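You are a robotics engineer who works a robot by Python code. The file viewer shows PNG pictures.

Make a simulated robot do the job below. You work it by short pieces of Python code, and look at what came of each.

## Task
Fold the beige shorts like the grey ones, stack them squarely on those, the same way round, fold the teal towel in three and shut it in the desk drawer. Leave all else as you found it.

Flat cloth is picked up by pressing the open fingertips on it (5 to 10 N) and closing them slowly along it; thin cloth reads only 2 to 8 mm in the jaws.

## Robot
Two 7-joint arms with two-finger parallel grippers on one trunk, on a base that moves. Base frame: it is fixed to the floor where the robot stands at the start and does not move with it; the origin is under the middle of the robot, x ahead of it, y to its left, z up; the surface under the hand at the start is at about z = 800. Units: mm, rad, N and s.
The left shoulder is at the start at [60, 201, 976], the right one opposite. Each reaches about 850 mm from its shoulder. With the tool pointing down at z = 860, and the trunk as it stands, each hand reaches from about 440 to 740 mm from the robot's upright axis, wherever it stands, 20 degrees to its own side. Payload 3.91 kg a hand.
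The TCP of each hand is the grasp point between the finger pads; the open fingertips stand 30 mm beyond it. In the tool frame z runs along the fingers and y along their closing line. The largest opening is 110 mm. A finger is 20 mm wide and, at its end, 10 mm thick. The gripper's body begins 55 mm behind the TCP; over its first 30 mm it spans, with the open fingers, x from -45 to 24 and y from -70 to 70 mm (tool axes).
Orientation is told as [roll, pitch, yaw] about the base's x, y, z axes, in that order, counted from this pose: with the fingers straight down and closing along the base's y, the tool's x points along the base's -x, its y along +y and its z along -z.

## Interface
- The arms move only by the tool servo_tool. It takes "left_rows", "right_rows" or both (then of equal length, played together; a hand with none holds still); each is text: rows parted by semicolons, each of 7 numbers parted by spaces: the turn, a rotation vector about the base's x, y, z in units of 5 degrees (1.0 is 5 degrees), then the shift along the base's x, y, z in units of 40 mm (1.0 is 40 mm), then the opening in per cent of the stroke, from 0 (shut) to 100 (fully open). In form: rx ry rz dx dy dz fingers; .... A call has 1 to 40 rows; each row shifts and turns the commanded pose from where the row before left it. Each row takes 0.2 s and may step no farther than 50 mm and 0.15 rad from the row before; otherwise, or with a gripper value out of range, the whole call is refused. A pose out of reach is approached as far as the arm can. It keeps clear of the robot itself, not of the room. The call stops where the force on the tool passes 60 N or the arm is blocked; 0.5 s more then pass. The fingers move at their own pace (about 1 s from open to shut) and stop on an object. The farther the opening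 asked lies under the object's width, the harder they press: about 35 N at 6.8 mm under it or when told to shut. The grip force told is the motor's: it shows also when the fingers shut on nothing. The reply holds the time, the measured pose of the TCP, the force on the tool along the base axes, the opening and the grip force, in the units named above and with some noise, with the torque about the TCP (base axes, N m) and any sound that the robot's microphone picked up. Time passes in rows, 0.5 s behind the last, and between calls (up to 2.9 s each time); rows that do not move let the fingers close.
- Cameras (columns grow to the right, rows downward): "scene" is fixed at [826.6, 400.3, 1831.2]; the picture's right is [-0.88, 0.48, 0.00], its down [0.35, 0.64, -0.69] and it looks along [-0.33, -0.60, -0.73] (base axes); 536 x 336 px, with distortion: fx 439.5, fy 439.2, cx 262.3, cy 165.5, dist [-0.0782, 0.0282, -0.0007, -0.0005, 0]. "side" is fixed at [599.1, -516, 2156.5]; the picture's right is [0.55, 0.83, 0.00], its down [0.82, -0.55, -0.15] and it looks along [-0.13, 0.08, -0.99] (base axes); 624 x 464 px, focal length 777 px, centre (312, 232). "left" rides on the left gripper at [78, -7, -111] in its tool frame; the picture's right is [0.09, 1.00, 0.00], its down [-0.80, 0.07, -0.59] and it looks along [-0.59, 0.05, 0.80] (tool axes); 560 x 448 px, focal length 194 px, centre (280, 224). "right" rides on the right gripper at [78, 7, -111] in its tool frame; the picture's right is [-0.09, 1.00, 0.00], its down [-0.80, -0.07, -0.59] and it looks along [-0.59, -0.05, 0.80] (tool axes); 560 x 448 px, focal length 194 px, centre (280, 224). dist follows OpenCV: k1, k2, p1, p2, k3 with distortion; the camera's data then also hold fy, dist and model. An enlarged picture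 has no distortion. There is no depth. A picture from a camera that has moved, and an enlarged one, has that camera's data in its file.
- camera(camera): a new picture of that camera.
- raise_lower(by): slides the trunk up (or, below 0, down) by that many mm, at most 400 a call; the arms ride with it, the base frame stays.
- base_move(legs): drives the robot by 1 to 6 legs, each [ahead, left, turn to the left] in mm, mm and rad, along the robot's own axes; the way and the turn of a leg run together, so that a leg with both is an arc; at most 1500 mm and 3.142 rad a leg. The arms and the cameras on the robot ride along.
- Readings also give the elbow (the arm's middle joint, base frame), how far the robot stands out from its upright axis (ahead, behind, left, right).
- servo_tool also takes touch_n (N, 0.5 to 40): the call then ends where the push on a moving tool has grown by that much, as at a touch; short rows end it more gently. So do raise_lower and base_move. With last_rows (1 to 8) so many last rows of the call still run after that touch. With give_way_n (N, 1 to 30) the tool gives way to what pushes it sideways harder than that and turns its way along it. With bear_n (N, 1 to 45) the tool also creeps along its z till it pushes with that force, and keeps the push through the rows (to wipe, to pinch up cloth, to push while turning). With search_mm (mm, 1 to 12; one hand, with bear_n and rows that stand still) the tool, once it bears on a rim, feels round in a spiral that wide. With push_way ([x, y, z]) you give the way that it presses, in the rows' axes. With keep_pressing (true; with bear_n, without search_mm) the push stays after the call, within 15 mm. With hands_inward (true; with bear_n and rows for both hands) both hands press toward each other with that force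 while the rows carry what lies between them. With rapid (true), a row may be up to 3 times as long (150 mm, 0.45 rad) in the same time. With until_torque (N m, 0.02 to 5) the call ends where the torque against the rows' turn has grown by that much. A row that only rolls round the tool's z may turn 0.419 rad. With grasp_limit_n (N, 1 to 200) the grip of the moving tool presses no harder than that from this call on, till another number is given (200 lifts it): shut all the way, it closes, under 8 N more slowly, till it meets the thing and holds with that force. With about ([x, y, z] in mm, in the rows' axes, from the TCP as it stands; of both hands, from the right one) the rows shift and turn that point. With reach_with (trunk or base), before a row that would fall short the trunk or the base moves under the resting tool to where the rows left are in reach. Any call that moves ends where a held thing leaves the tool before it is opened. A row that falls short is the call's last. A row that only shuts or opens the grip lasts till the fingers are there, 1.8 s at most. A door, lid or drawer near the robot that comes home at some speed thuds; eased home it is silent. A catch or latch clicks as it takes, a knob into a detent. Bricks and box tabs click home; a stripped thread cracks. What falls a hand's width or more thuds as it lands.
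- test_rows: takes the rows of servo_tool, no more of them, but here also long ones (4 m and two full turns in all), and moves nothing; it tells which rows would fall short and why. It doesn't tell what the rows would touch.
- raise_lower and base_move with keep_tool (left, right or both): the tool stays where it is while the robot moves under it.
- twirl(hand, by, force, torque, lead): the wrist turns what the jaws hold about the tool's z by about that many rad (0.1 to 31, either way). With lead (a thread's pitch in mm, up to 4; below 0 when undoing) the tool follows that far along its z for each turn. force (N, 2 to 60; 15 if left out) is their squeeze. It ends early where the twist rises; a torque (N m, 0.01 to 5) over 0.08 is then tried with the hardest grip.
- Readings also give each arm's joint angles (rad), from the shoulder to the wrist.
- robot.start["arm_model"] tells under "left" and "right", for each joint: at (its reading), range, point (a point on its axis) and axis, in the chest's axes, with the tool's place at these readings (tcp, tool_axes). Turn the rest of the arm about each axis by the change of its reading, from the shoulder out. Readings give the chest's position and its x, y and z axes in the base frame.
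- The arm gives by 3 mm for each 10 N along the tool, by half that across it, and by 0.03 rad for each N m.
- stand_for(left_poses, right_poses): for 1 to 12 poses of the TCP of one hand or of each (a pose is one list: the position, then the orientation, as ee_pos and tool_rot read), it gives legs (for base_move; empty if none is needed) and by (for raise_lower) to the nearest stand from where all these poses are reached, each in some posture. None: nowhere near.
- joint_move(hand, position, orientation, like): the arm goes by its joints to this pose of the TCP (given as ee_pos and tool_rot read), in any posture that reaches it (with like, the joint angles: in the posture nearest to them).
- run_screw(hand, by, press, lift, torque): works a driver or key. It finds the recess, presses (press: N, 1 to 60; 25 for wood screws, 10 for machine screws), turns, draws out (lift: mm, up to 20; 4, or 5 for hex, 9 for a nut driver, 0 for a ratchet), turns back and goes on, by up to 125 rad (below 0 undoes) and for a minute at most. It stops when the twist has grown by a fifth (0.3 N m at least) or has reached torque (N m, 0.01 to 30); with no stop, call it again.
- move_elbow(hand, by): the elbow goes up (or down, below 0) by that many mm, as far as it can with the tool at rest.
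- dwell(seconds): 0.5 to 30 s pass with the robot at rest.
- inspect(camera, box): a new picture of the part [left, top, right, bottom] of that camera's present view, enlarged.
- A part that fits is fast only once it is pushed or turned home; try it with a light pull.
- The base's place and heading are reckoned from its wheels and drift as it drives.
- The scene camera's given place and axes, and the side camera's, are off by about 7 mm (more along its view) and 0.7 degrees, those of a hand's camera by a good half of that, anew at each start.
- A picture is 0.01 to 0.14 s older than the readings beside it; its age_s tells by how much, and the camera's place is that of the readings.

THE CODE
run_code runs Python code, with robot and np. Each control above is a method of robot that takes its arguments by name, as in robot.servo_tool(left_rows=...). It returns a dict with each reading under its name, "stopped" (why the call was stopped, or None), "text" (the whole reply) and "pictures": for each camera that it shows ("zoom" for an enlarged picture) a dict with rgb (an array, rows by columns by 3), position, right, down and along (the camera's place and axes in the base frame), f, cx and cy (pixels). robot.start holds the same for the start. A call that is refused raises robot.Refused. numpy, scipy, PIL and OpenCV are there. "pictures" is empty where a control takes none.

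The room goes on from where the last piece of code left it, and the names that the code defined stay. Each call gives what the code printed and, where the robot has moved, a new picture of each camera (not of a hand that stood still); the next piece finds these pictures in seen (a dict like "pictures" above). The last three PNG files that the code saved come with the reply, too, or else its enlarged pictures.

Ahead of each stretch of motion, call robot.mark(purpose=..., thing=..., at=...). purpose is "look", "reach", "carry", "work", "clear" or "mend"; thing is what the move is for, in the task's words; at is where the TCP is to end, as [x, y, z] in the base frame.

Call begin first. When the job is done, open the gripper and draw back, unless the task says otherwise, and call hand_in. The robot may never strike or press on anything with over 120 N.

Request:
begin()

```text
The code runs in /workdir/runs/start0.
time: 0.0
left_ee_pos: [374.7, -45.8, 1052.2]
left_tool_rot: [0.0, 0.002, 0.0]
left_contact_force: [0.0, 0.0, 0.0]
left_wrist_torque: [0.0, 0.0, 0.0]
left_width: 110.0
left_gripper_force: 0.0
left_joint angles: [-0.894, 0.51, -0.127, 1.443, -0.187, 1.443, 0.822]
left_elbow: [163.0, 182.0, 1298.0]
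right_ee_pos: [314.1, -360.9, 951.3]
right_tool_rot: [0.002, 0.0, -0.002]
right_contact_force: [0.0, 0.0, 0.0]
right_wrist_torque: [0.0, 0.0, 0.0]
right_width: 110.0
right_gripper_force: 0.1
right_joint angles: [0.353, -0.07, 0.021, 2.011, -0.368, 1.11, -0.182]
right_elbow: [38.0, -309.0, 1296.0]
trunk travel left (down, up): [-420.0, 170.0]
robot x, y, heading: [1.1, 1.0, 0.002]
stands out: [430.0, 290.0, 300.0, 430.0]
chest position: [1.1, -0.9, 976.0]
chest axes: [[1.0, 0.0, -0.0012], [0.0, 1.0, 0.0009], [0.0012, -0.0009, 1.0]]
at 0 s; pictures: scene, right, left, side
```

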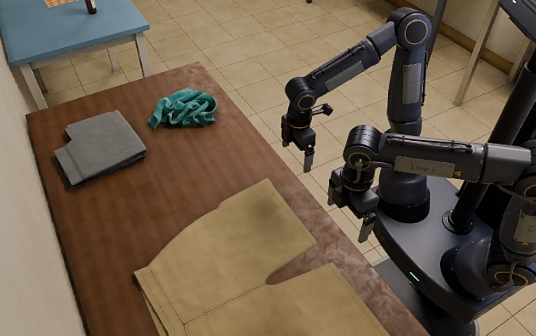

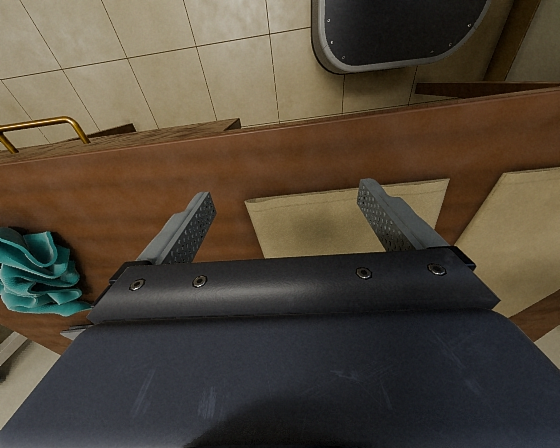

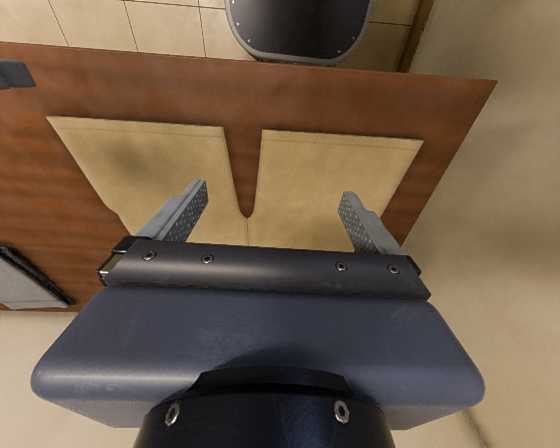

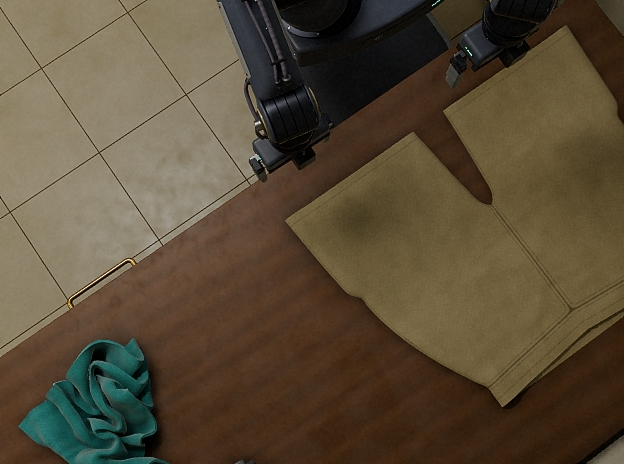

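```python
import numpy as np, cv2
from PIL import Image
print(robot.start.keys())
for k,v in robot.start['pictures'].items():
    print(k,{a:(b if a!='rgb' else b.shape) for a,b in v.items()})
print(robot.start['arm_model'])
r=robot.inspect(camera='scene',box=[30,80,230,205]); zs=r['pictures']['zoom']; print({a:(b if a!='rgb' else b.shape) for a,b in zs.items()})
Image.fromarray(zs['rgb']).save('a.png')
r=robot.inspect(camera='scene',box=[45,100,155,200]); zg=r['pictures']['zoom']
Image.fromarray(zg['rgb']).save('b.png')
r=robot.inspect(camera='side',box=[0,240,260,464]); zt=r['pictures']['zoom']
Image.fromarray(zt['rgb']).save('c.png')
```

```text
dict_keys(['stopped', 'text', 'time', 'left_ee_pos', 'left_tool_rot', 'left_contact_force', 'left_wrist_torque', 'left_width', 'left_gripper_force', 'left_joint angles', 'left_elbow', 'right_ee_pos', 'right_tool_rot', 'right_contact_force', 'right_wrist_torque', 'right_width', 'right_gripper_force', 'right_joint angles', 'right_elbow', 'trunk travel left (down, up)', 'robot x, y, heading', 'stands out', 'chest position', 'chest axes', 'pictures', 'arm_model'])
scene {'position': array([ 826.6,  400.3, 1831.2]), 'right': array([-0.8776,  0.4795,  0.    ]), 'down': array([ 0.3484,  0.6377, -0.687 ]), 'along': array([-0.3294, -0.6029, -0.7266]), 'f': 439.5, 'cx': 262.3, 'cy': 165.5, 'fy': 439.2, 'dist': array([-0.0782,  0.0282, -0.0007, -0.0005,  0.    ]), 'model': 'radial', 'age_s': 0.031, 'rgb': (336, 536, 3)}
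right {'position': array([ 236.7, -353.5, 1062.1]), 'right': array([0.0885, 0.9961, 0.0015]), 'down': array([ 0.8009, -0.0721,  0.5945]), 'along': array([ 0.5922, -0.0514, -0.8042]), 'f': 194.2, 'cx': 280.0, 'cy': 224.0, 'age_s': 0.033, 'rgb': (448, 560, 3)}
left {'position': array([ 297. ,  -52.9, 1164. ]), 'right': array([-0.089 ,  0.996 ,  0.0012]), 'down': array([0.8016, 0.0709, 0.5936]), 'along': array([ 0.5912,  0.0537, -0.8048]), 'f': 194.2, 'cx': 280.0, 'cy': 224.0, 'age_s': 0.036, 'rgb': (448, 560, 3)}
side {'position': array([ 599.1, -516. , 2156.5]), 'right': array([0.5534, 0.8329, 0.    ]), 'down': array([ 0.8231, -0.5469, -0.1532]), 'along': array([-0.1276,  0.0848, -0.9882]), 'f': 776.6, 'cx': 312.0, 'cy': 232.0, 'age_s': 0.047, 'rgb': (464, 624, 3)}
{'left': {'at': [-0.89396, 0.50894, -0.12671, 1.44374, -0.18675, 1.44356, 0.82275], 'range': [[-2.25147, 2.25147], [-1.46608, 2.05949], [-2.56563, 2.56563], [0.03491, 2.6529], [-2.86234, 2.86234], [-2.00713, 2.00713], [-3.00197, 3.00197]], 'point': [[59.0, 147.0, -151.0], [58.9, 202.3, 0.1], [89.7, 196.5, 96.5], [161.7, 183.2, 321.5], [229.0, 110.6, 309.0], [372.2, -43.7, 282.3], [372.2, -43.8, 212.3]], 'axis': [[-0.0011, 0.3437, 0.9391], [0.7798, 0.5882, -0.2144], [-0.3041, 0.0565, -0.951], [0.7044, 0.6855, -0.1845], [-0.6748, 0.7272, 0.1258], [0.733, 0.6802, -0.0002], [-0.0006, 0.001, 1.0]], 'slides': [False, False, False, False, False, False, False], 'tcp': [372.3, -43.9, 77.3], 'tool_axes': [[-1.0, 0.0, -0.0006], [0.0, 1.0, -0.001], [0.0006, -0.001, -1.0]]}, 'right': {'at': [0.35291, -0.06929, 0.02025, 2.00992, -0.36809, 1.11003, -0.18134], 'range': [[-2.25147, 2.25147], [-1.46608, 2.05949], [-2.56563, 2.56563], [0.03491, 2.6529], [-2.86234, 2.86234], [-2.00713, 2.00713], [-3.00197, 3.00197]], 'point': [[59.0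, -145.5, -150.8], [58.9, -200.5, 0.5], [52.2, -232.9, 96.3], [36.6, -308.3, 320.1], [124.6, -324.5, 275.8], [311.6, -359.1, 181.8], [311.7, -359.2, 111.8]], 'axis': [[0.0011, 0.3421, -0.9397], [0.3453, 0.8817, 0.3214], [-0.066, -0.3188, 0.9455], [0.3263, 0.8886, 0.3224], [0.8816, -0.163, -0.4431], [0.1816, 0.9834, -0.0003], [0.0016, -0.0006, -1.0]], 'slides': [False, False, False, False, False, False, False], 'tcp': [311.9, -359.2, -23.2], 'tool_axes': [[-1.0, 0.0014, -0.0016], [0.0014, 1.0, -0.0006], [0.0016, -0.0006, -1.0]]}}
{'position': array([ 826.6,  400.3, 1831.2]), 'right': array([-0.8776,  0.4795,  0.    ]), 'down': array([ 0.3484,  0.6377, -0.687 ]), 'along': array([-0.3294, -0.6029, -0.7266]), 'f': 1141.3, 'cx': 618.1, 'cy': 226.7, 'age_s': 0.031, 'rgb': (332, 536, 3)}
at 0 s; pictures: a.png, b.png, c.png
```

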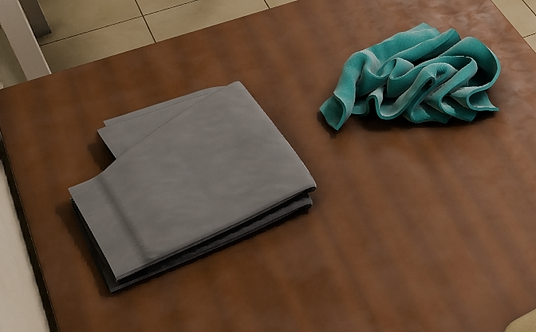

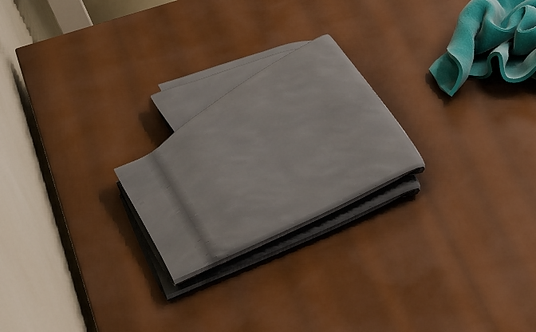

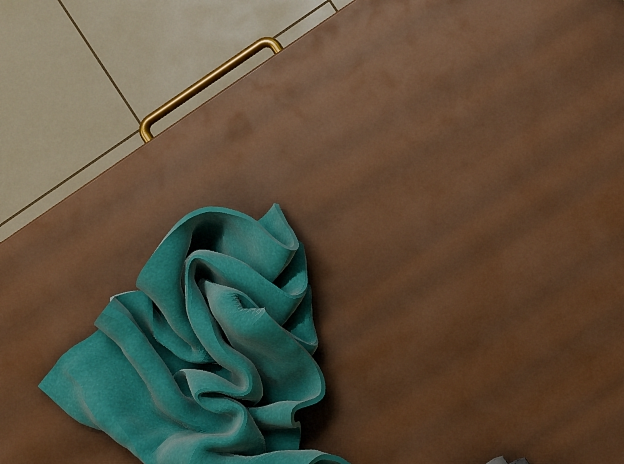

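```python
from PIL import ImageDraw
def proj(c,P):
    P=np.asarray(P,float); d=P-c['position']
    z=d@c['along']; x=(d@c['right'])/z; y=(d@c['down'])/z
    if 'dist' in c:
        k1,k2,p1,p2,k3=c['dist']; r2=x*x+y*y; k=1+k1*r2+k2*r2*r2+k3*r2**3
        x,y=x*k+2*p1*x*y+p2*(r2+2*x*x), y*k+p1*(r2+2*y*y)+2*p2*x*y
    u=c['f']*x+c['cx']; v=c.get('fy',c['f'])*y+c['cy']
    u=np.where(z>0,u,-1e4)
    return np.stack([u,v],-1)
def ray(c,u,v):
    x=(u-c['cx'])/c['f']; y=(v-c['cy'])/c.get('fy',c['f'])
    if 'dist' in c:
        p=cv2.undistortPoints(np.array([[[x,y]]],float),np.eye(3),np.array(c['dist'],float))[0,0]; x,y=p
    d=c['along']+x*c['right']+y*c['down']; return d/np.linalg.norm(d)
def back(c,u,v,z=800):
    d=ray(c,u,v); t=(z-c['position'][2])/d[2]; return c['position']+t*d
def tri(obs):
    A=np.zeros((3,3));b=np.zeros(3)
    for c,u,v in obs:
        d=ray(c,u,v); M=np.eye(3)-np.outer(d,d); A+=M; b+=M@c['position']
    P=np.linalg.solve(A,b)
    return P,[np.round(proj(c,P)-[u,v],1) for c,u,v in obs]
def ortho(c,xr,yr,z=800,s=1.0,grid=100,gain=1.0):
    # picture: up = +x, left = +y
    xs=np.arange(xr[1],xr[0],-1/s); ys=np.arange(yr[1],yr[0],-1/s)
    X,Y=np.meshgrid(xs,ys,indexing='ij'); P=np.stack([X,Y,np.full_like(X,z)],-1)
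    uv=proj(c,P).astype(np.float32)
    im=cv2.remap(c['rgb'],uv[...,0],uv[...,1],cv2.INTER_CUBIC)
    im=np.clip(im.astype(float)*gain,0,255).astype(np.uint8)
    I=Image.fromarray(im); D=ImageDraw.Draw(I,'RGBA')
    if grid:
        for x in range(int(np.ceil(xr[0]/grid)*grid),int(xr[1])+1,grid):
            r=(xr[1]-x)*s; D.line([(0,r),(I.width,r)],fill=(255,255,255,60)); D.text((2,r+1),str(x),fill=(255,255,0,255))
        for y in range(int(np.ceil(yr[0]/grid)*grid),int(yr[1])+1,grid):
            q=(yr[1]-y)*s; D.line([(q,0),(q,I.height)],fill=(255,255,255,60)); D.text((q+2,2),str(y),fill=(255,255,0,255))
    return I
P0=robot.start['pictures']
ortho(P0['scene'],(150,1050),(-1400,400),s=0.7,gain=1.3).save('a.png')
ortho(P0['side'],(150,1050),(-1400,400),s=0.7,gain=1.3).save('b.png')
ortho(P0['left'],(150,1050),(-1400,400),s=0.7).save('c.png')
```

```text
at 0 s; pictures: a.png, b.png, c.png
```

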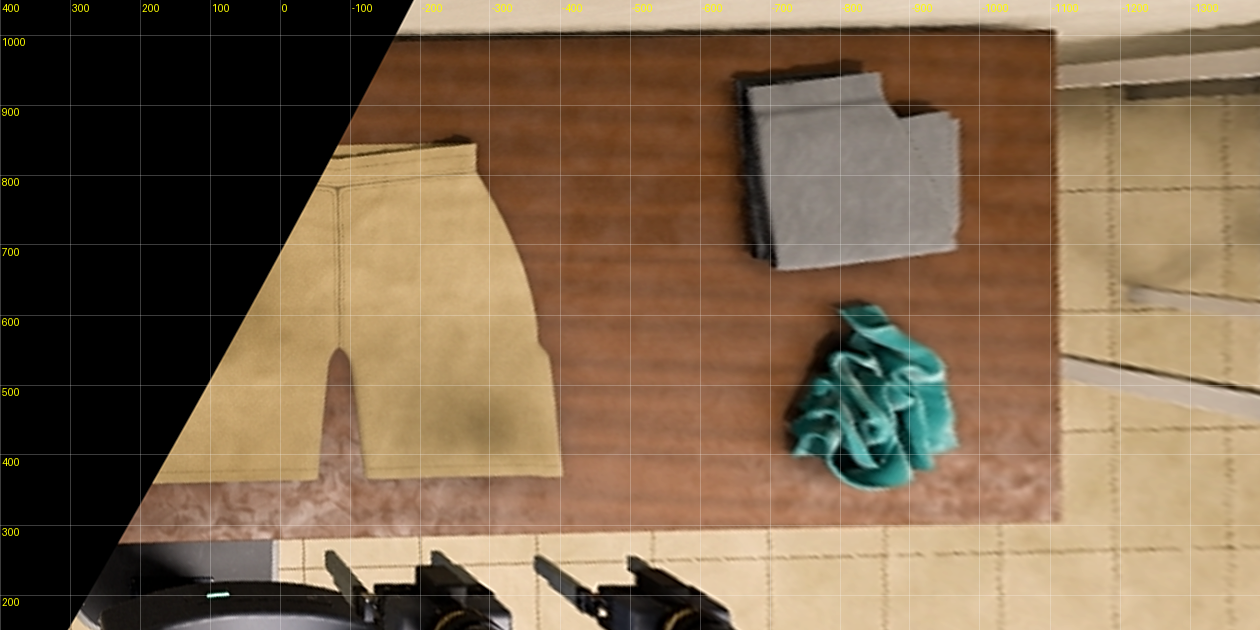

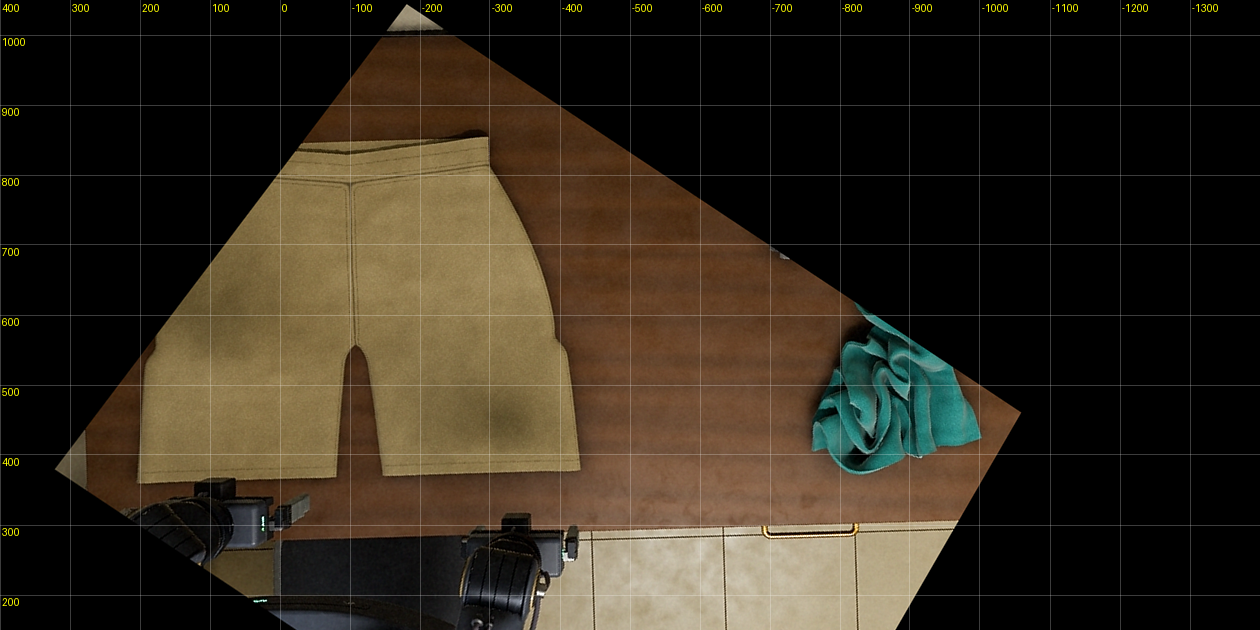

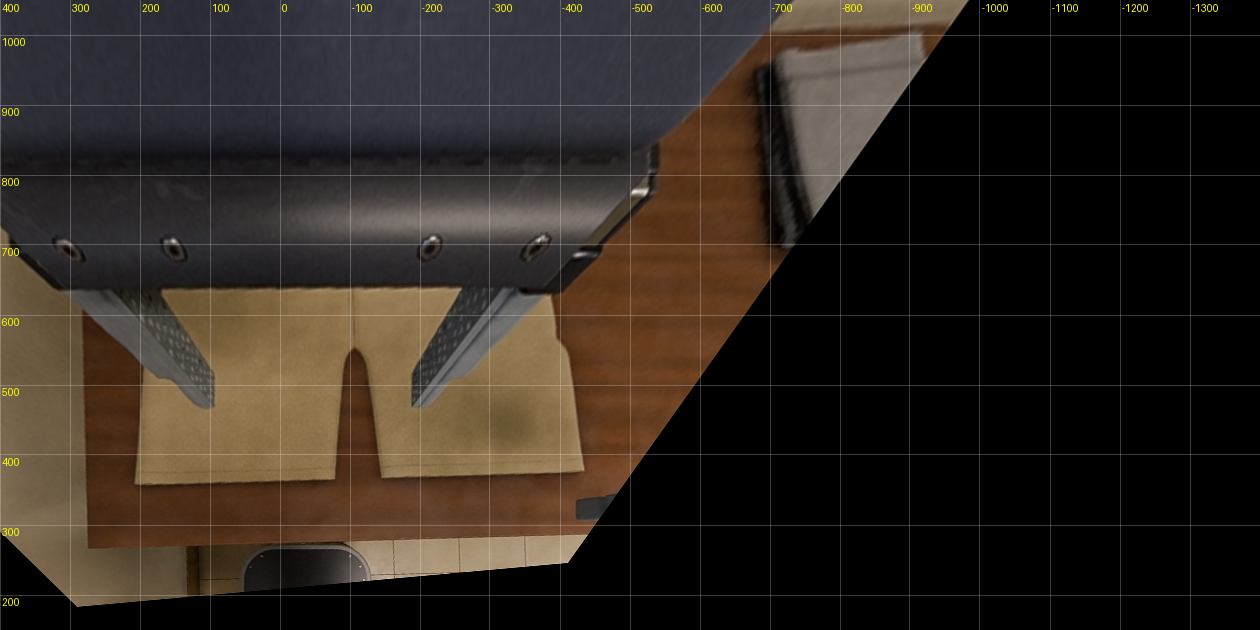

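```python
def zoom(cam,box,name=None,gamma=1.0,scale=1.0):
    r=robot.inspect(camera=cam,box=box); z=r['pictures']['zoom']
    if name:
        im=(255*(z['rgb']/255.)**gamma).astype(np.uint8)
        I=Image.fromarray(im)
        if scale!=1: I=I.resize((int(I.width*scale),int(I.height*scale)),Image.BICUBIC)
        I.save(name)
    return z
z1=zoom('scene',[45,135,125,195],'a.png',0.55,2)
z2=zoom('scene',[85,125,160,185],'b.png',0.55,2)
z3=zoom('scene',[48,102,135,160],'c.png',0.7,2)
```

```text
at 0 s; pictures: a.png, b.png, c.png
```

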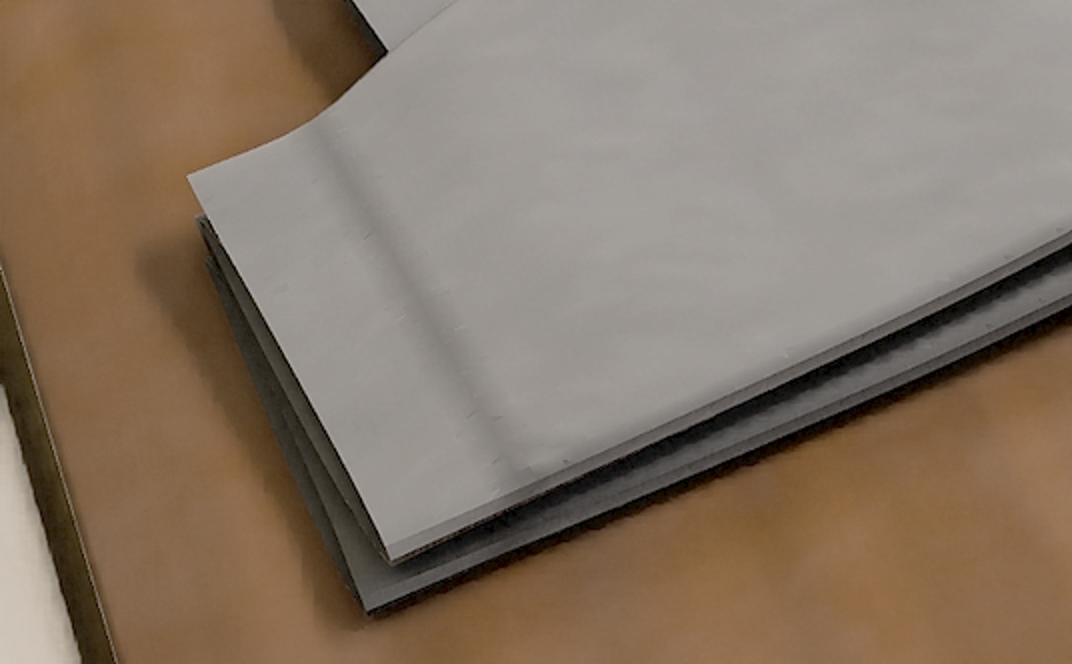

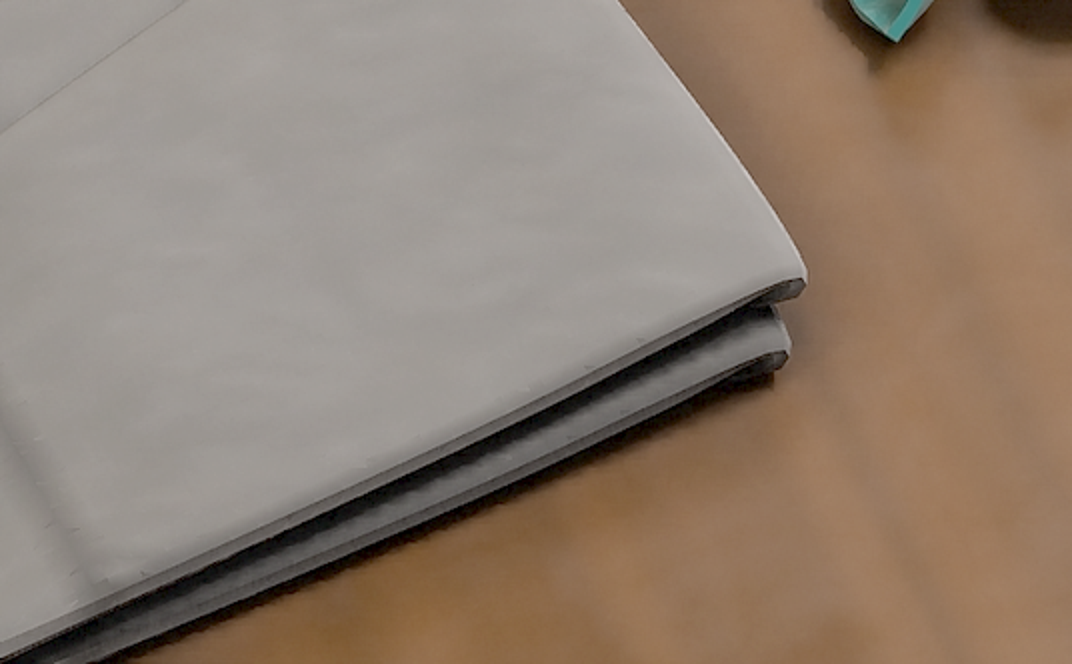

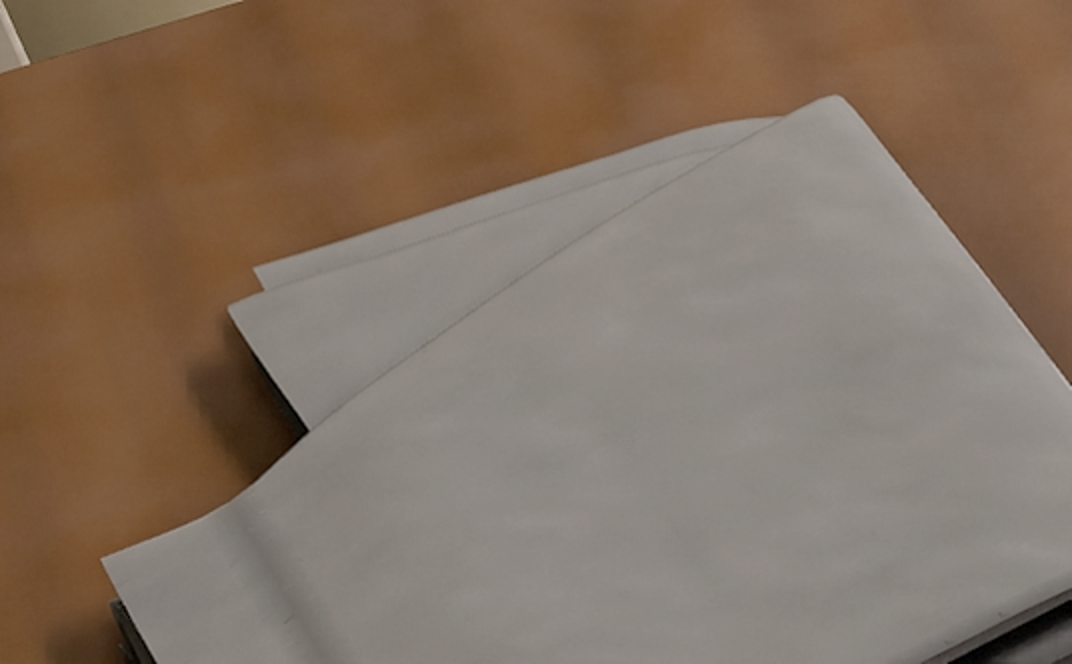

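```python
z4=zoom('left',[0,230,100,320],'a.png',0.55,1.7)
z5=zoom('right',[0,90,260,200],'b.png',0.7,1.7)
z6=zoom('side',[440,260,624,420],'c.png',0.7,1.5)
```

```text
at 0 s; pictures: a.png, b.png, c.png
```

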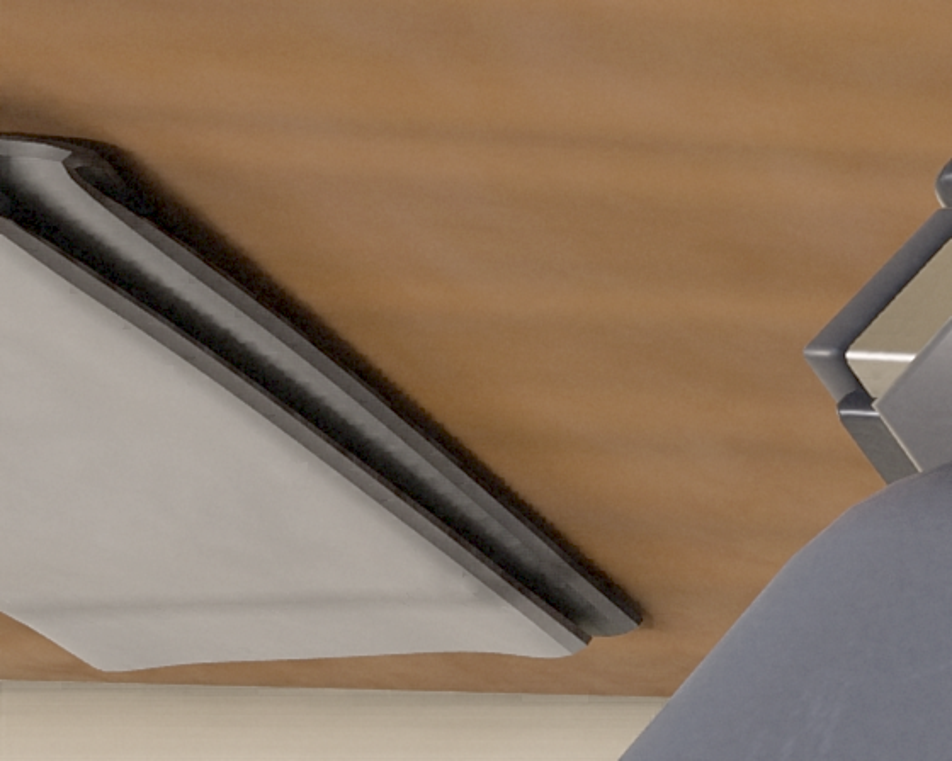

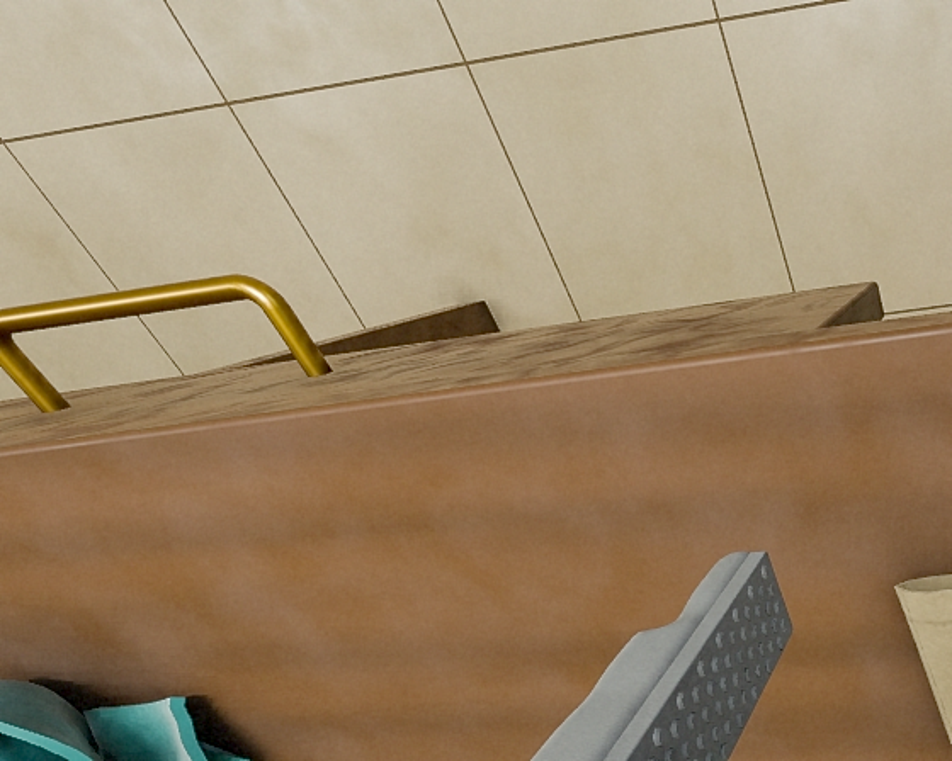

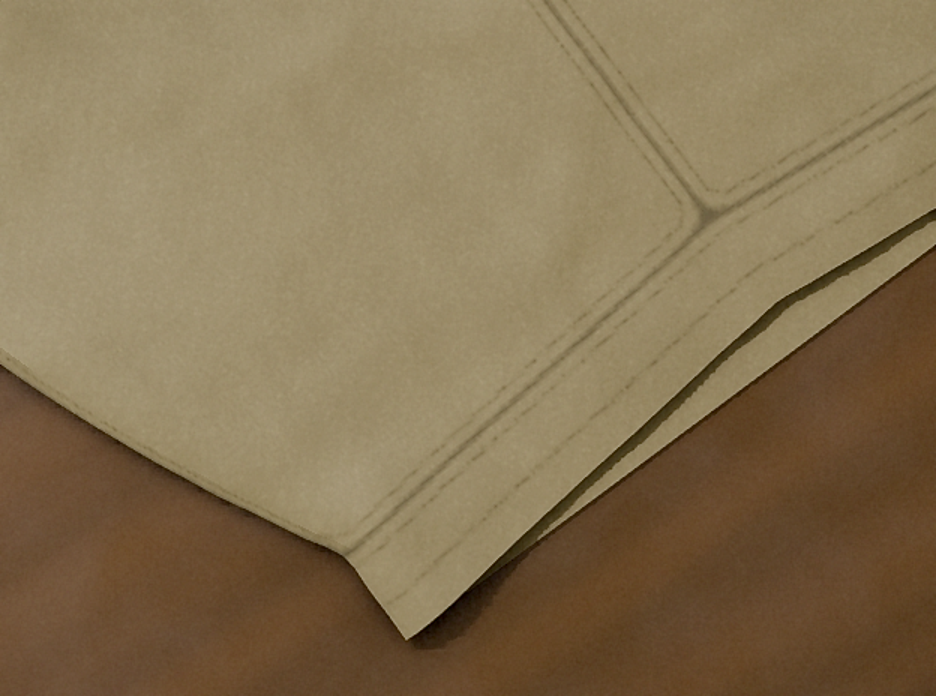

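```python
z7=zoom('scene',[330,130,536,336],'a.png',0.5,2.5)
z8=zoom('side',[220,0,560,180],'b.png',0.5,1.7)
z9=zoom('right',[280,0,560,130],'c.png',0.6,1.7)
for z in (z7,z8,z9): print(z['rgb'].shape,z['f'],z['cx'],z['cy'])
```

```text
(332, 536, 3) 682.2 89.2 56.4
(464, 624, 3) 1425.3 168.8 425.8
(448, 560, 3) 388.5 0.0 448.0
at 0 s; pictures: a.png, b.png, c.png
```

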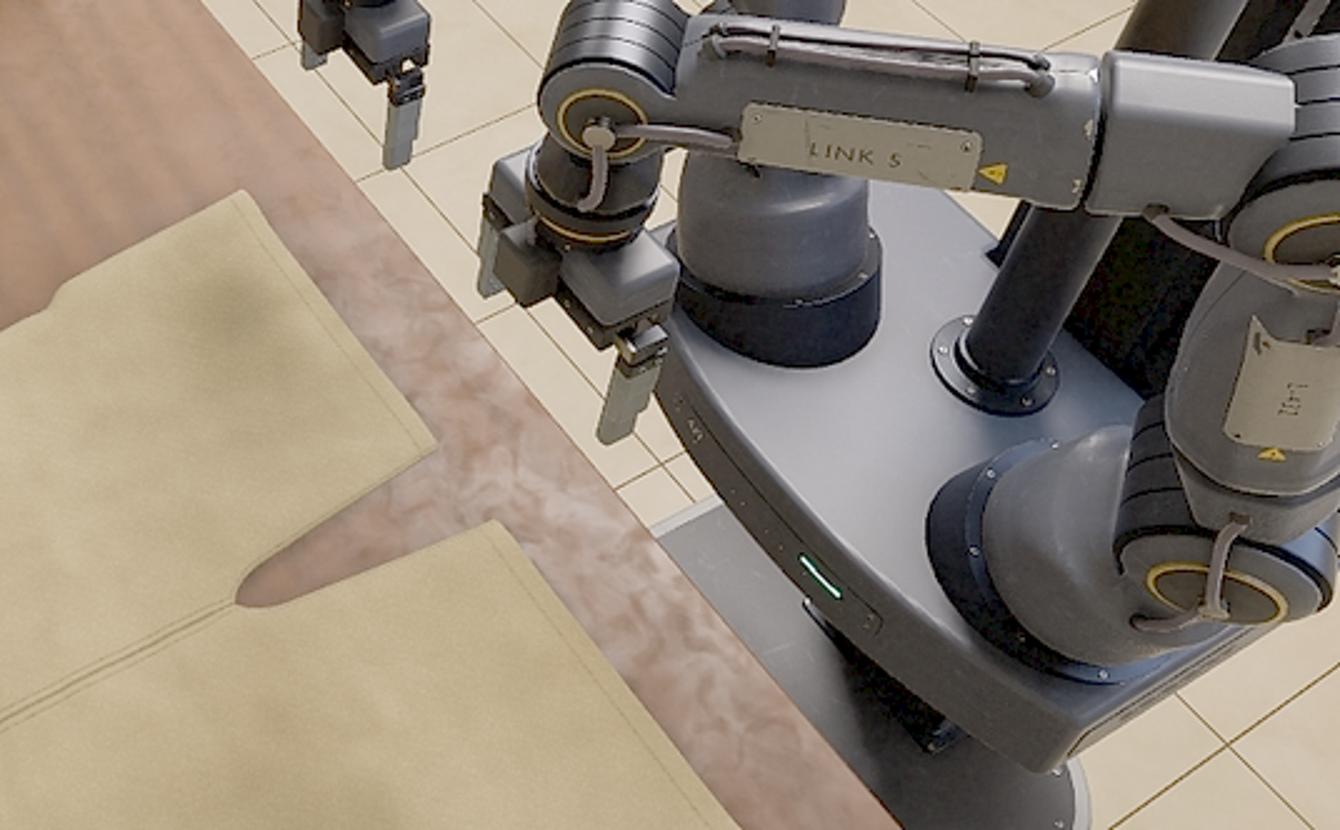

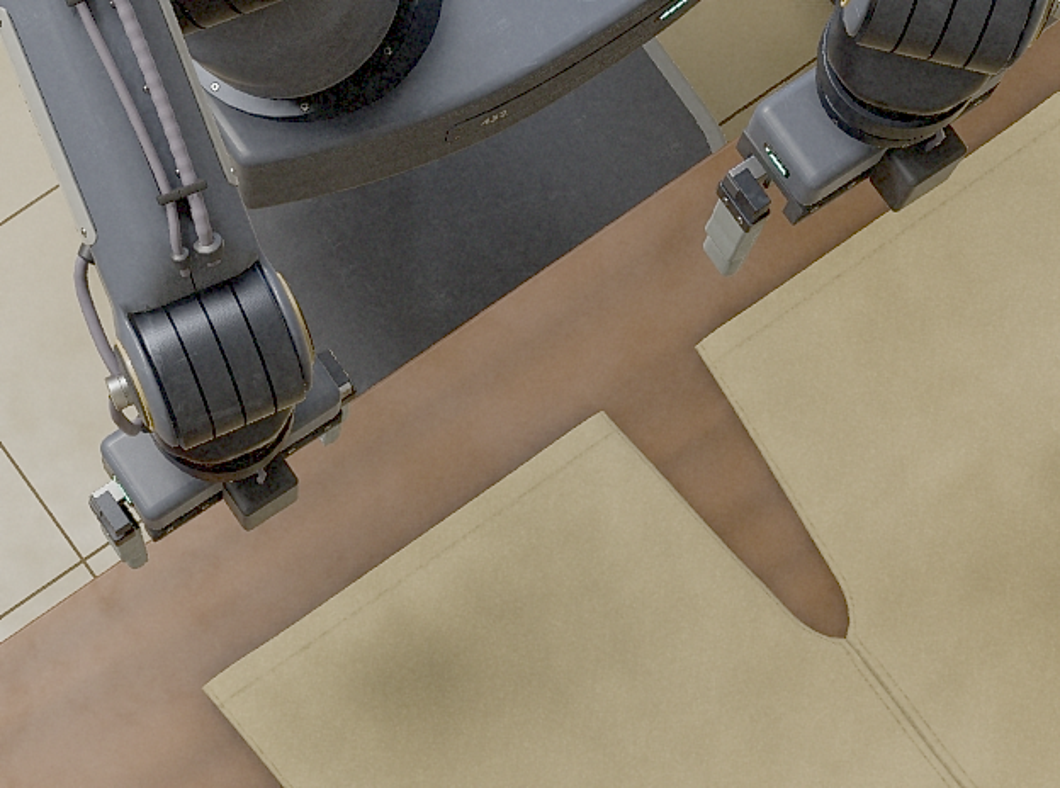

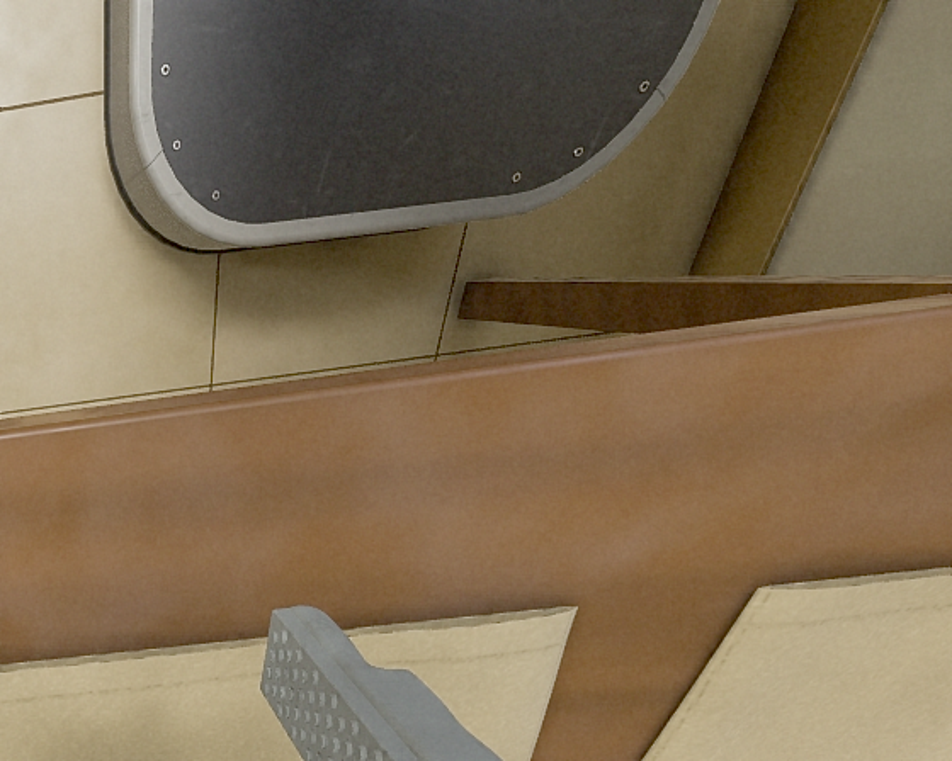

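```python
np.set_printoptions(precision=1,suppress=True,linewidth=150)
print('LED',tri([(z7,820/2.5,578/2.5),(z8,673/1.7,8/1.7)]))
print('chest corner bottom (left) z=740',back(z7,1045/2.5,772/2.5,740), back(z7,1045/2.5,772/2.5,700))
for z in (700,720,740,760): print(z,'right corner bottom',back(z8,250/1.7,208/1.7,z),'left',back(z7,1045/2.5,772/2.5,z))
print('leg foot',back(z9,466/1.7,282/1.7,0),back(z9,460/1.7,318/1.7,0))
print('skirting',back(z9,692/1.7,272/1.7,0),back(z9,795/1.7,0,0))
for z in (0,100,200,300): print(z,'base front',back(z9,240/1.7,224/1.7,z),back(z9,500/1.7,200/1.7,z),'side',back(z9,130/1.7,50/1.7,z),back(z9,715/1.7,10/1.7,z))
print('right leg foot',back(z5,484/1.7,301/1.7,0))
print('crotch',tri([(z7,238/2.5,600/2.5),(z8,846/1.7,638/1.7),(P0['left'],247,218)]))
print('inner R',tri([(z8,602/1.7,411/1.7),(z9,577/1.7,606/1.7),(P0['left'],223,126)]))
print('inner L',tri([(z8,696/1.7,346/1.7),(z9,759/1.7,586/1.7),(P0['left'],262,129)]))
print('outer R',tri([(z8,203/1.7,688/1.7),(z5,895/1.7,585/1.7),(P0['left'],46,116)]))
print('handle',tri([(zt,275,42),(z5,243/1.7,285/1.7)]),tri([(zt,142,127),(P0['right'],-0.5,133)]))
```

```text
LED (array([162. ,  64.6, 721.9]), [array([-4.1,  1.1]), array([-0.8, -7.2])])
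chest corner bottom (left) z=740 [132.9 249.1 740. ] [107.5 243.6 700. ]
700 right corner bottom [ 124.6 -228.6  700. ] left [107.5 243.6 700. ]
720 right corner bottom [ 131.2 -232.6  720. ] left [120.2 246.4 720. ]
740 right corner bottom [ 137.7 -236.5  740. ] left [132.9 249.1 740. ]
760 right corner bottom [ 144.2 -240.5  760. ] left [145.6 251.9 760. ]
leg foot [299.5 251.8   0. ] [339.1 256.7   0. ]
skirting [314.6 539.8   0. ] [ 76.2 525.    0. ]
0 base front [214.  -48.9   0. ] [219.  266.6   0. ] side [  50.4 -190.     0. ] [ 76.3 442.8   0. ]
100 base front [216.1 -77.6 100. ] [220.7 208.2 100. ] side [  68.  -205.4  100. ] [ 91.4 367.9 100. ]
200 base front [ 218.2 -106.3  200. ] [222.3 149.8 200. ] side [  85.5 -220.8  200. ] [106.5 292.9 200. ]
300 base front [ 220.4 -134.9  300. ] [224.   91.5 300. ] side [ 103.1 -236.2  300. ] [121.6 217.9 300. ]
right leg foot [  340.7 -1089.7     0. ]
crotch (array([555.2, -99.5, 788.7]), [array([-6.9, -3.6]), array([ 1.3, -5.1]), array([ 3. , -2.2])])
inner R (array([ 367.1, -141.4,  811.4]), [array([  2.9, -10.5]), array([-16.8,   4.7]), array([-0.4,  1.4])])
inner L (array([364.8, -76.7, 814.7]), [array([  1.1, -10.5]), array([-19. ,   7.2]), array([-0.3,  1.1])])
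outer R (array([ 378.9, -425.2,  803.6]), [array([ 1.4, -3.4]), array([-7.2,  1.1]), array([3.2, 1.5])])
handle (array([ 262.4, -704.8,  700.8]), [array([-5.9, -4.6]), array([10.4,  8.4])]) (array([ 267. , -844.2,  696.4]), [array([-0.3, -0.3]), array([0.3, 0.2])])
at 0 s; pictures: none, as the robot has not moved
```

```python
from scipy.spatial.transform import Rotation as Rot
from scipy.optimize import least_squares
for z in (200,250,300): print(z,back(z7,808/2.5,605/2.5,z),back(z7,935/2.5,752/2.5,z))
AM=robot.start['arm_model']
R0=np.diag([-1.,1,-1])
def rpy2R(r): return Rot.from_euler('xyz',r).as_matrix()@R0
def R2rpy(R): return Rot.from_matrix(R@R0.T).as_euler('xyz')
def rodr(a,t):
    K=np.array([[0,-a[2],a[1]],[a[2],0,-a[0]],[-a[1],a[0],0]]); return np.eye(3)+np.sin(t)*K+(1-np.cos(t))*K@K
MM={h:dict(at=np.array(AM[h]['at']),pt=np.array(AM[h]['point']),ax=np.array([np.array(a)/np.linalg.norm(a) for a in AM[h]['axis']]),tcp=np.array(AM[h]['tcp']),R=np.array(AM[h]['tool_axes']).T,rg=np.array(AM[h]['range'])) for h in AM}
def fk(h,q):
    m=MM[h]; R=np.eye(3); t=np.zeros(3); pts=[];axs=[]
    for i in range(7):
        p=R@m['pt'][i]+t; a=R@m['ax'][i]; pts.append(p); axs.append(a)
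        Ri=rodr(a,q[i]-m['at'][i]); R=Ri@R; t=Ri@(t-p)+p
    return R@m['tcp']+t,R@m['R'],np.array(pts),np.array(axs)
def ik(h,p,R,q0,it=60):
    q=np.array(q0,float); rg=MM[h]['rg']; lo=rg[:,0]+0.05; hi=rg[:,1]-0.05
    for k in range(it):
        tp,tR,pts,axs=fk(h,q)
        e=np.r_[(p-tp)/200,Rot.from_matrix(R@tR.T).as_rotvec()]
        if np.linalg.norm(e)<2e-3: break
        J=np.r_[np.cross(axs,tp-pts).T/200,axs.T]
        free=np.ones(7,bool)
        for _ in range(3):
            Jf=J*free; dq=Jf.T@np.linalg.solve(Jf@Jf.T+0.003*np.eye(6),e)
            hit=((q<=lo+1e-6)&(dq<0))|((q>=hi-1e-6)&(dq>0))
            if not (hit&free).any(): break
            free&=~hit
        dq*=min(1,0.3/max(1e-9,np.abs(dq).max())); q=np.clip(q+dq,lo,hi)
    tp,tR,pts,axs=fk(h,q)
    return q,np.linalg.norm(p-tp),np.linalg.norm(Rot.from_matrix(R@tR.T).as_rotvec()),pts
for h in ('left','right'):
  for cz in (976,1060,1146):
    print(h,cz)
    for y in (400,200,0,-200,-400):
        s=''
        q=MM[h]['at']
        for x in range(200,760,50):
            qq,e,er,_=ik(h,np.array([x,y,830-cz]),R0,q); ok=e<2 and er<0.02
            s+=' %3d'%x if ok else '   .'
        print('%5d'%y,s)
```

```text
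200 [-129.9  -72.8  200. ] [-130.9  108.1  200. ]
250 [-100.5  -58.3  250. ] [-101.5  117.   250. ]
300 [-71.2 -43.8 300. ] [-72.2 126.  300. ]
left 976
  400  200 250 300 350 400 450 500 550 600 650   .   .
  200    . 250 300 350 400 450 500 550 600 650 700   .
    0  200 250 300 350 400 450 500 550 600 650   .   .
 -200  200 250 300 350 400 450 500 550   .   .   .   .
 -400  200 250 300   .   .   .   .   .   .   .   .   .
left 1060
  400  200 250 300 350 400 450 500 550 600 650   .   .
  200    . 250 300 350 400 450 500 550 600 650 700   .
    0  200 250 300 350 400 450 500 550 600 650   .   .
 -200  200 250 300 350 400 450 500 550   .   .   .   .
 -400  200 250 300   .   .   .   .   .   .   .   .   .
left 1146
  400  200 250 300 350 400 450 500 550 600 650   .   .
  200  200 250 300 350 400 450 500 550 600 650 700   .
    0  200 250 300 350 400 450 500 550 600 650   .   .
 -200  200 250 300 350 400 450 500 550   .   .   .   .
 -400  200 250   .   .   .   .   .   .   .   .   .   .
right 976
  400  200 250 300   .   .   .   .   .   .   .   .   .
  200  200 250 300 350 400 450 500 550   .   .   .   .
    0  200 250 300 350 400 450 500 550 600 650   .   .
 -200    . 250 300 350 400 450 500 550 600 650 700   .
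 -400  200 250 300 350 400 450 500 550 600 650   .   .
right 1060
  400  200 250 300   .   .   .   .   .   .   .   .   .
  200  200 250 300 350 400 450 500 550   .   .   .   .
    0  200 250 300 350 400 450 500 550 600 650   .   .
 -200    . 250 300 350 400 450 500 550 600 650 700   .
 -400  200 250 300 350 400 450 500 550 600 650   .   .
right 1146
  400  200 250   .   .   .   .   .   .   .   .   .   .
  200  200 250 300 350 400 450 500 550   .   .   .   .
    0  200 250 300 350 400 450 500 550 600 650   .   .
 -200  200 250 300 350 400 450 500 550 600 650 700   .
 -400  200 250 300 350 400 450 500 550 600 650   .   .
at 0 s; pictures: none, as the robot has not moved
```

```python
import time
ST=dict(robot.start)
def upd(r):
    for k,v in r.items():
        if k!='pictures': ST[k]=v
    return r
def pose(h): return np.array(ST[h+'_ee_pos'],float),rpy2R(ST[h+'_tool_rot'])
def Rz(a): return Rot.from_euler('z',a,degrees=True).as_matrix()
def Rx(a): return Rot.from_euler('x',a,degrees=True).as_matrix()
def Ry(a): return Rot.from_euler('y',a,degrees=True).as_matrix()
def O(yaw=0,fwd=0,side=0):
    # fwd>0: fingers point ahead (+x); side>0: fingers point to +y; yaw about the tool first
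    return Rx(side)@Ry(-fwd)@Rz(yaw)@R0
def torows(p,R,wps):
    out=[]
    for (p1,R1,g) in wps:
        p1=np.array(p1,float)
        rv=Rot.from_matrix(R1@R.T).as_rotvec()/np.radians(5); d=(p1-p)/40
        out.append(' '.join('%.4f'%v for v in list(rv)+list(d))+' %.2f'%g); p,R=p1,R1
    return '; '.join(out)
def virt(wps,stand):
    # world waypoints as seen from a stand (x,y,heading deg,chest z) -> same relative pose for the present stand
    bx,by,bh,cz=stand; cx,cy,ch=ST['robot x, y, heading']; cc=ST['chest position'][2]
    T=Rz(np.degrees(ch)-bh)
    return [(T@(np.array(p,float)-[bx,by,cz])+[cx,cy,cc],T@R,g) for p,R,g in wps]
def test(L=None,Rr=None,stand=None):
    a={}
    if L: a['left_rows']=torows(*pose('left'),virt(L,stand) if stand else L)
    if Rr: a['right_rows']=torows(*pose('right'),virt(Rr,stand) if stand else Rr)
    try: return robot.test_rows(**a)
    except robot.Refused as e: return {'text':'REFUSED '+str(e)}
L=[([830,70,950],O(0,25),50),([830,70,830],O(0,25),50),([830,-20,950],O(0,25),0),([830,-100,980],O(0,25),0),([830,-200,930],O(0,25),0),([830,-275,845],O(0,25),0)]
Rr=[([390,150,950],O(),50),([390,185,830],O(),50),([390,50,990],O(),0),([390,-100,1040],O(),0),([390,-280,950],O(),0),([390,-395,845],O(),0)]
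for st in [(130,0,0,1146),(130,-80,0,1146),(100,0,-15,1146)]:
    t=time.time(); r=test(L,Rr,st); print(st,time.time()-t,r['text']); 
print(r.keys())
```

```text
(130, 0, 0, 1146) 0.9192461967468262 left hand would fall short: row 5, 6 (row 5: joint 4 at its end (1 is at the shoulder); short by 61.0 mm and 0.0 rad; no clear posture reaches the last pose from here; it does with the base 200.0 mm ahead and 0.0 to the left; with reach_with the robot looks for a place from which the rows are in reach)
right hand would fall short: row 2, 3 (row 2: the arm would meet the robot's body; short by 48.0 mm and 0.0 rad; another posture of the arm reaches the last pose; with reach_with the robot looks for a place from which the rows are in reach)
(130, -80, 0, 1146) 0.7799365520477295 left hand would fall short: row 1, 6 (row 1: the arm would meet the other arm; short by 14.0 mm and 0.017 rad; no clear posture reaches the last pose from here; it does with the base 71.0 mm ahead and -71.0 to the left; with reach_with the robot looks for a place from which the rows are in reach)
right hand would fall short: row 1 (row 1: the arm would meet the other arm; short by 25.0 mm and 0.0 rad; another posture of the arm reaches the last pose; with reach_with the robot looks for a place from which the rows are in reach)
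(100, 0, -15, 1146) 0.8973987102508545 left hand would fall short: row 2, 5, 6 (row 2: the arm would meet the other arm; short by 71.0 mm and 0.0 rad; no clear posture reaches the last pose from here; it does with the base 200.0 mm ahead and 0.0 to the left; with reach_with the robot looks for a place from which the rows are in reach)
right hand would fall short: row 2 (row 2: the arm would meet the other arm; short by 125.0 mm and 0.0 rad; another posture of the arm reaches the last pose; with reach_with the robot looks for a place from which the rows are in reach)
dict_keys(['stopped', 'text', 'left hand would fall short', 'right hand would fall short', 'pictures'])
at 0 s; pictures: scene, side
```

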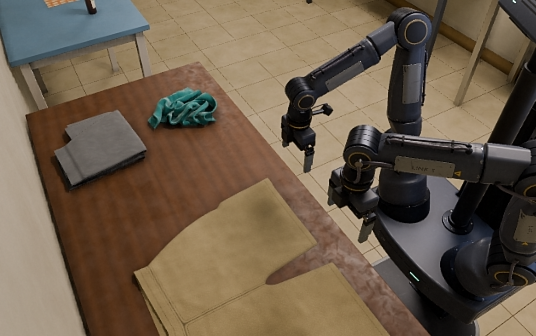

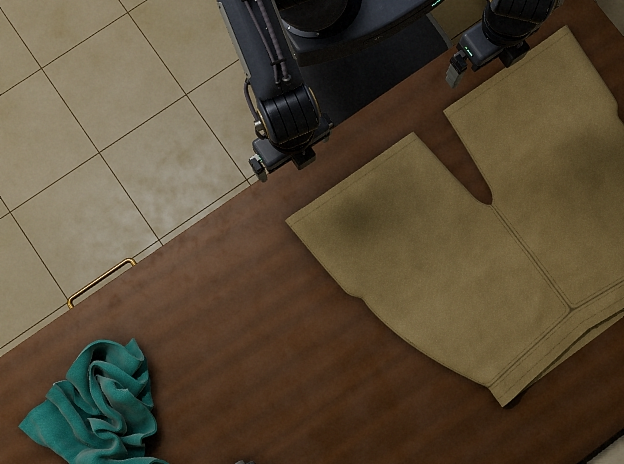

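```python
def zbox(cam,c,P,pad=0):
    uv=proj(c,np.array(P,float)); H,W=c['rgb'].shape[:2]
    b=[max(0,uv[:,0].min()-pad),max(0,uv[:,1].min()-pad),min(W,uv[:,0].max()+pad),min(H,uv[:,1].max()+pad)]
    return [int(round(v)) for v in b]
def patch(cam,c,P,half=40,s=3.5,grid=20,gain=1.0):
    x,y,z=P
    b=zbox(cam,c,[[x+a*half,y+d*half,z] for a in(-1,1) for d in(-1,1)],2)
    if b[2]-b[0]<6 or b[3]-b[1]<6: return Image.new('RGB',(int(2*half*s),)*2)
    zc=zoom(cam,b)
    return ortho(zc,(x-half,x+half),(y-half,y+half),z,s,grid,gain)
def sheet(rows):
    w=max(sum(i.width for i in r) for r in rows); h=sum(r[0].height for r in rows)
    S=Image.new('RGB',(w,h)); y=0
    for r in rows:
        x=0
        for i in r: S.paste(i,(x,y)); x+=i.width
        y+=r[0].height
    return S
pts=[(370,-420,803),(370,-140,803),(370,-70,803),(360,200,803),(550,-100,803)]
sheet([[patch(k,P0[k],p,gain=1.3 if k=='side' else 1) for p in pts] for k in ('scene','side','left','right')]).save('a.png')
pts=[(850,-290,803),(790,-100,803),(420,-980,803),(410,-750,803),(300,-1110,800)]
sheet([[patch(k,P0[k],p,gain=1.3 if k=='side' else 1) for p in pts] for k in ('scene','side')]).save('b.png')
```

```text
at 0 s; pictures: a.png, b.png
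```

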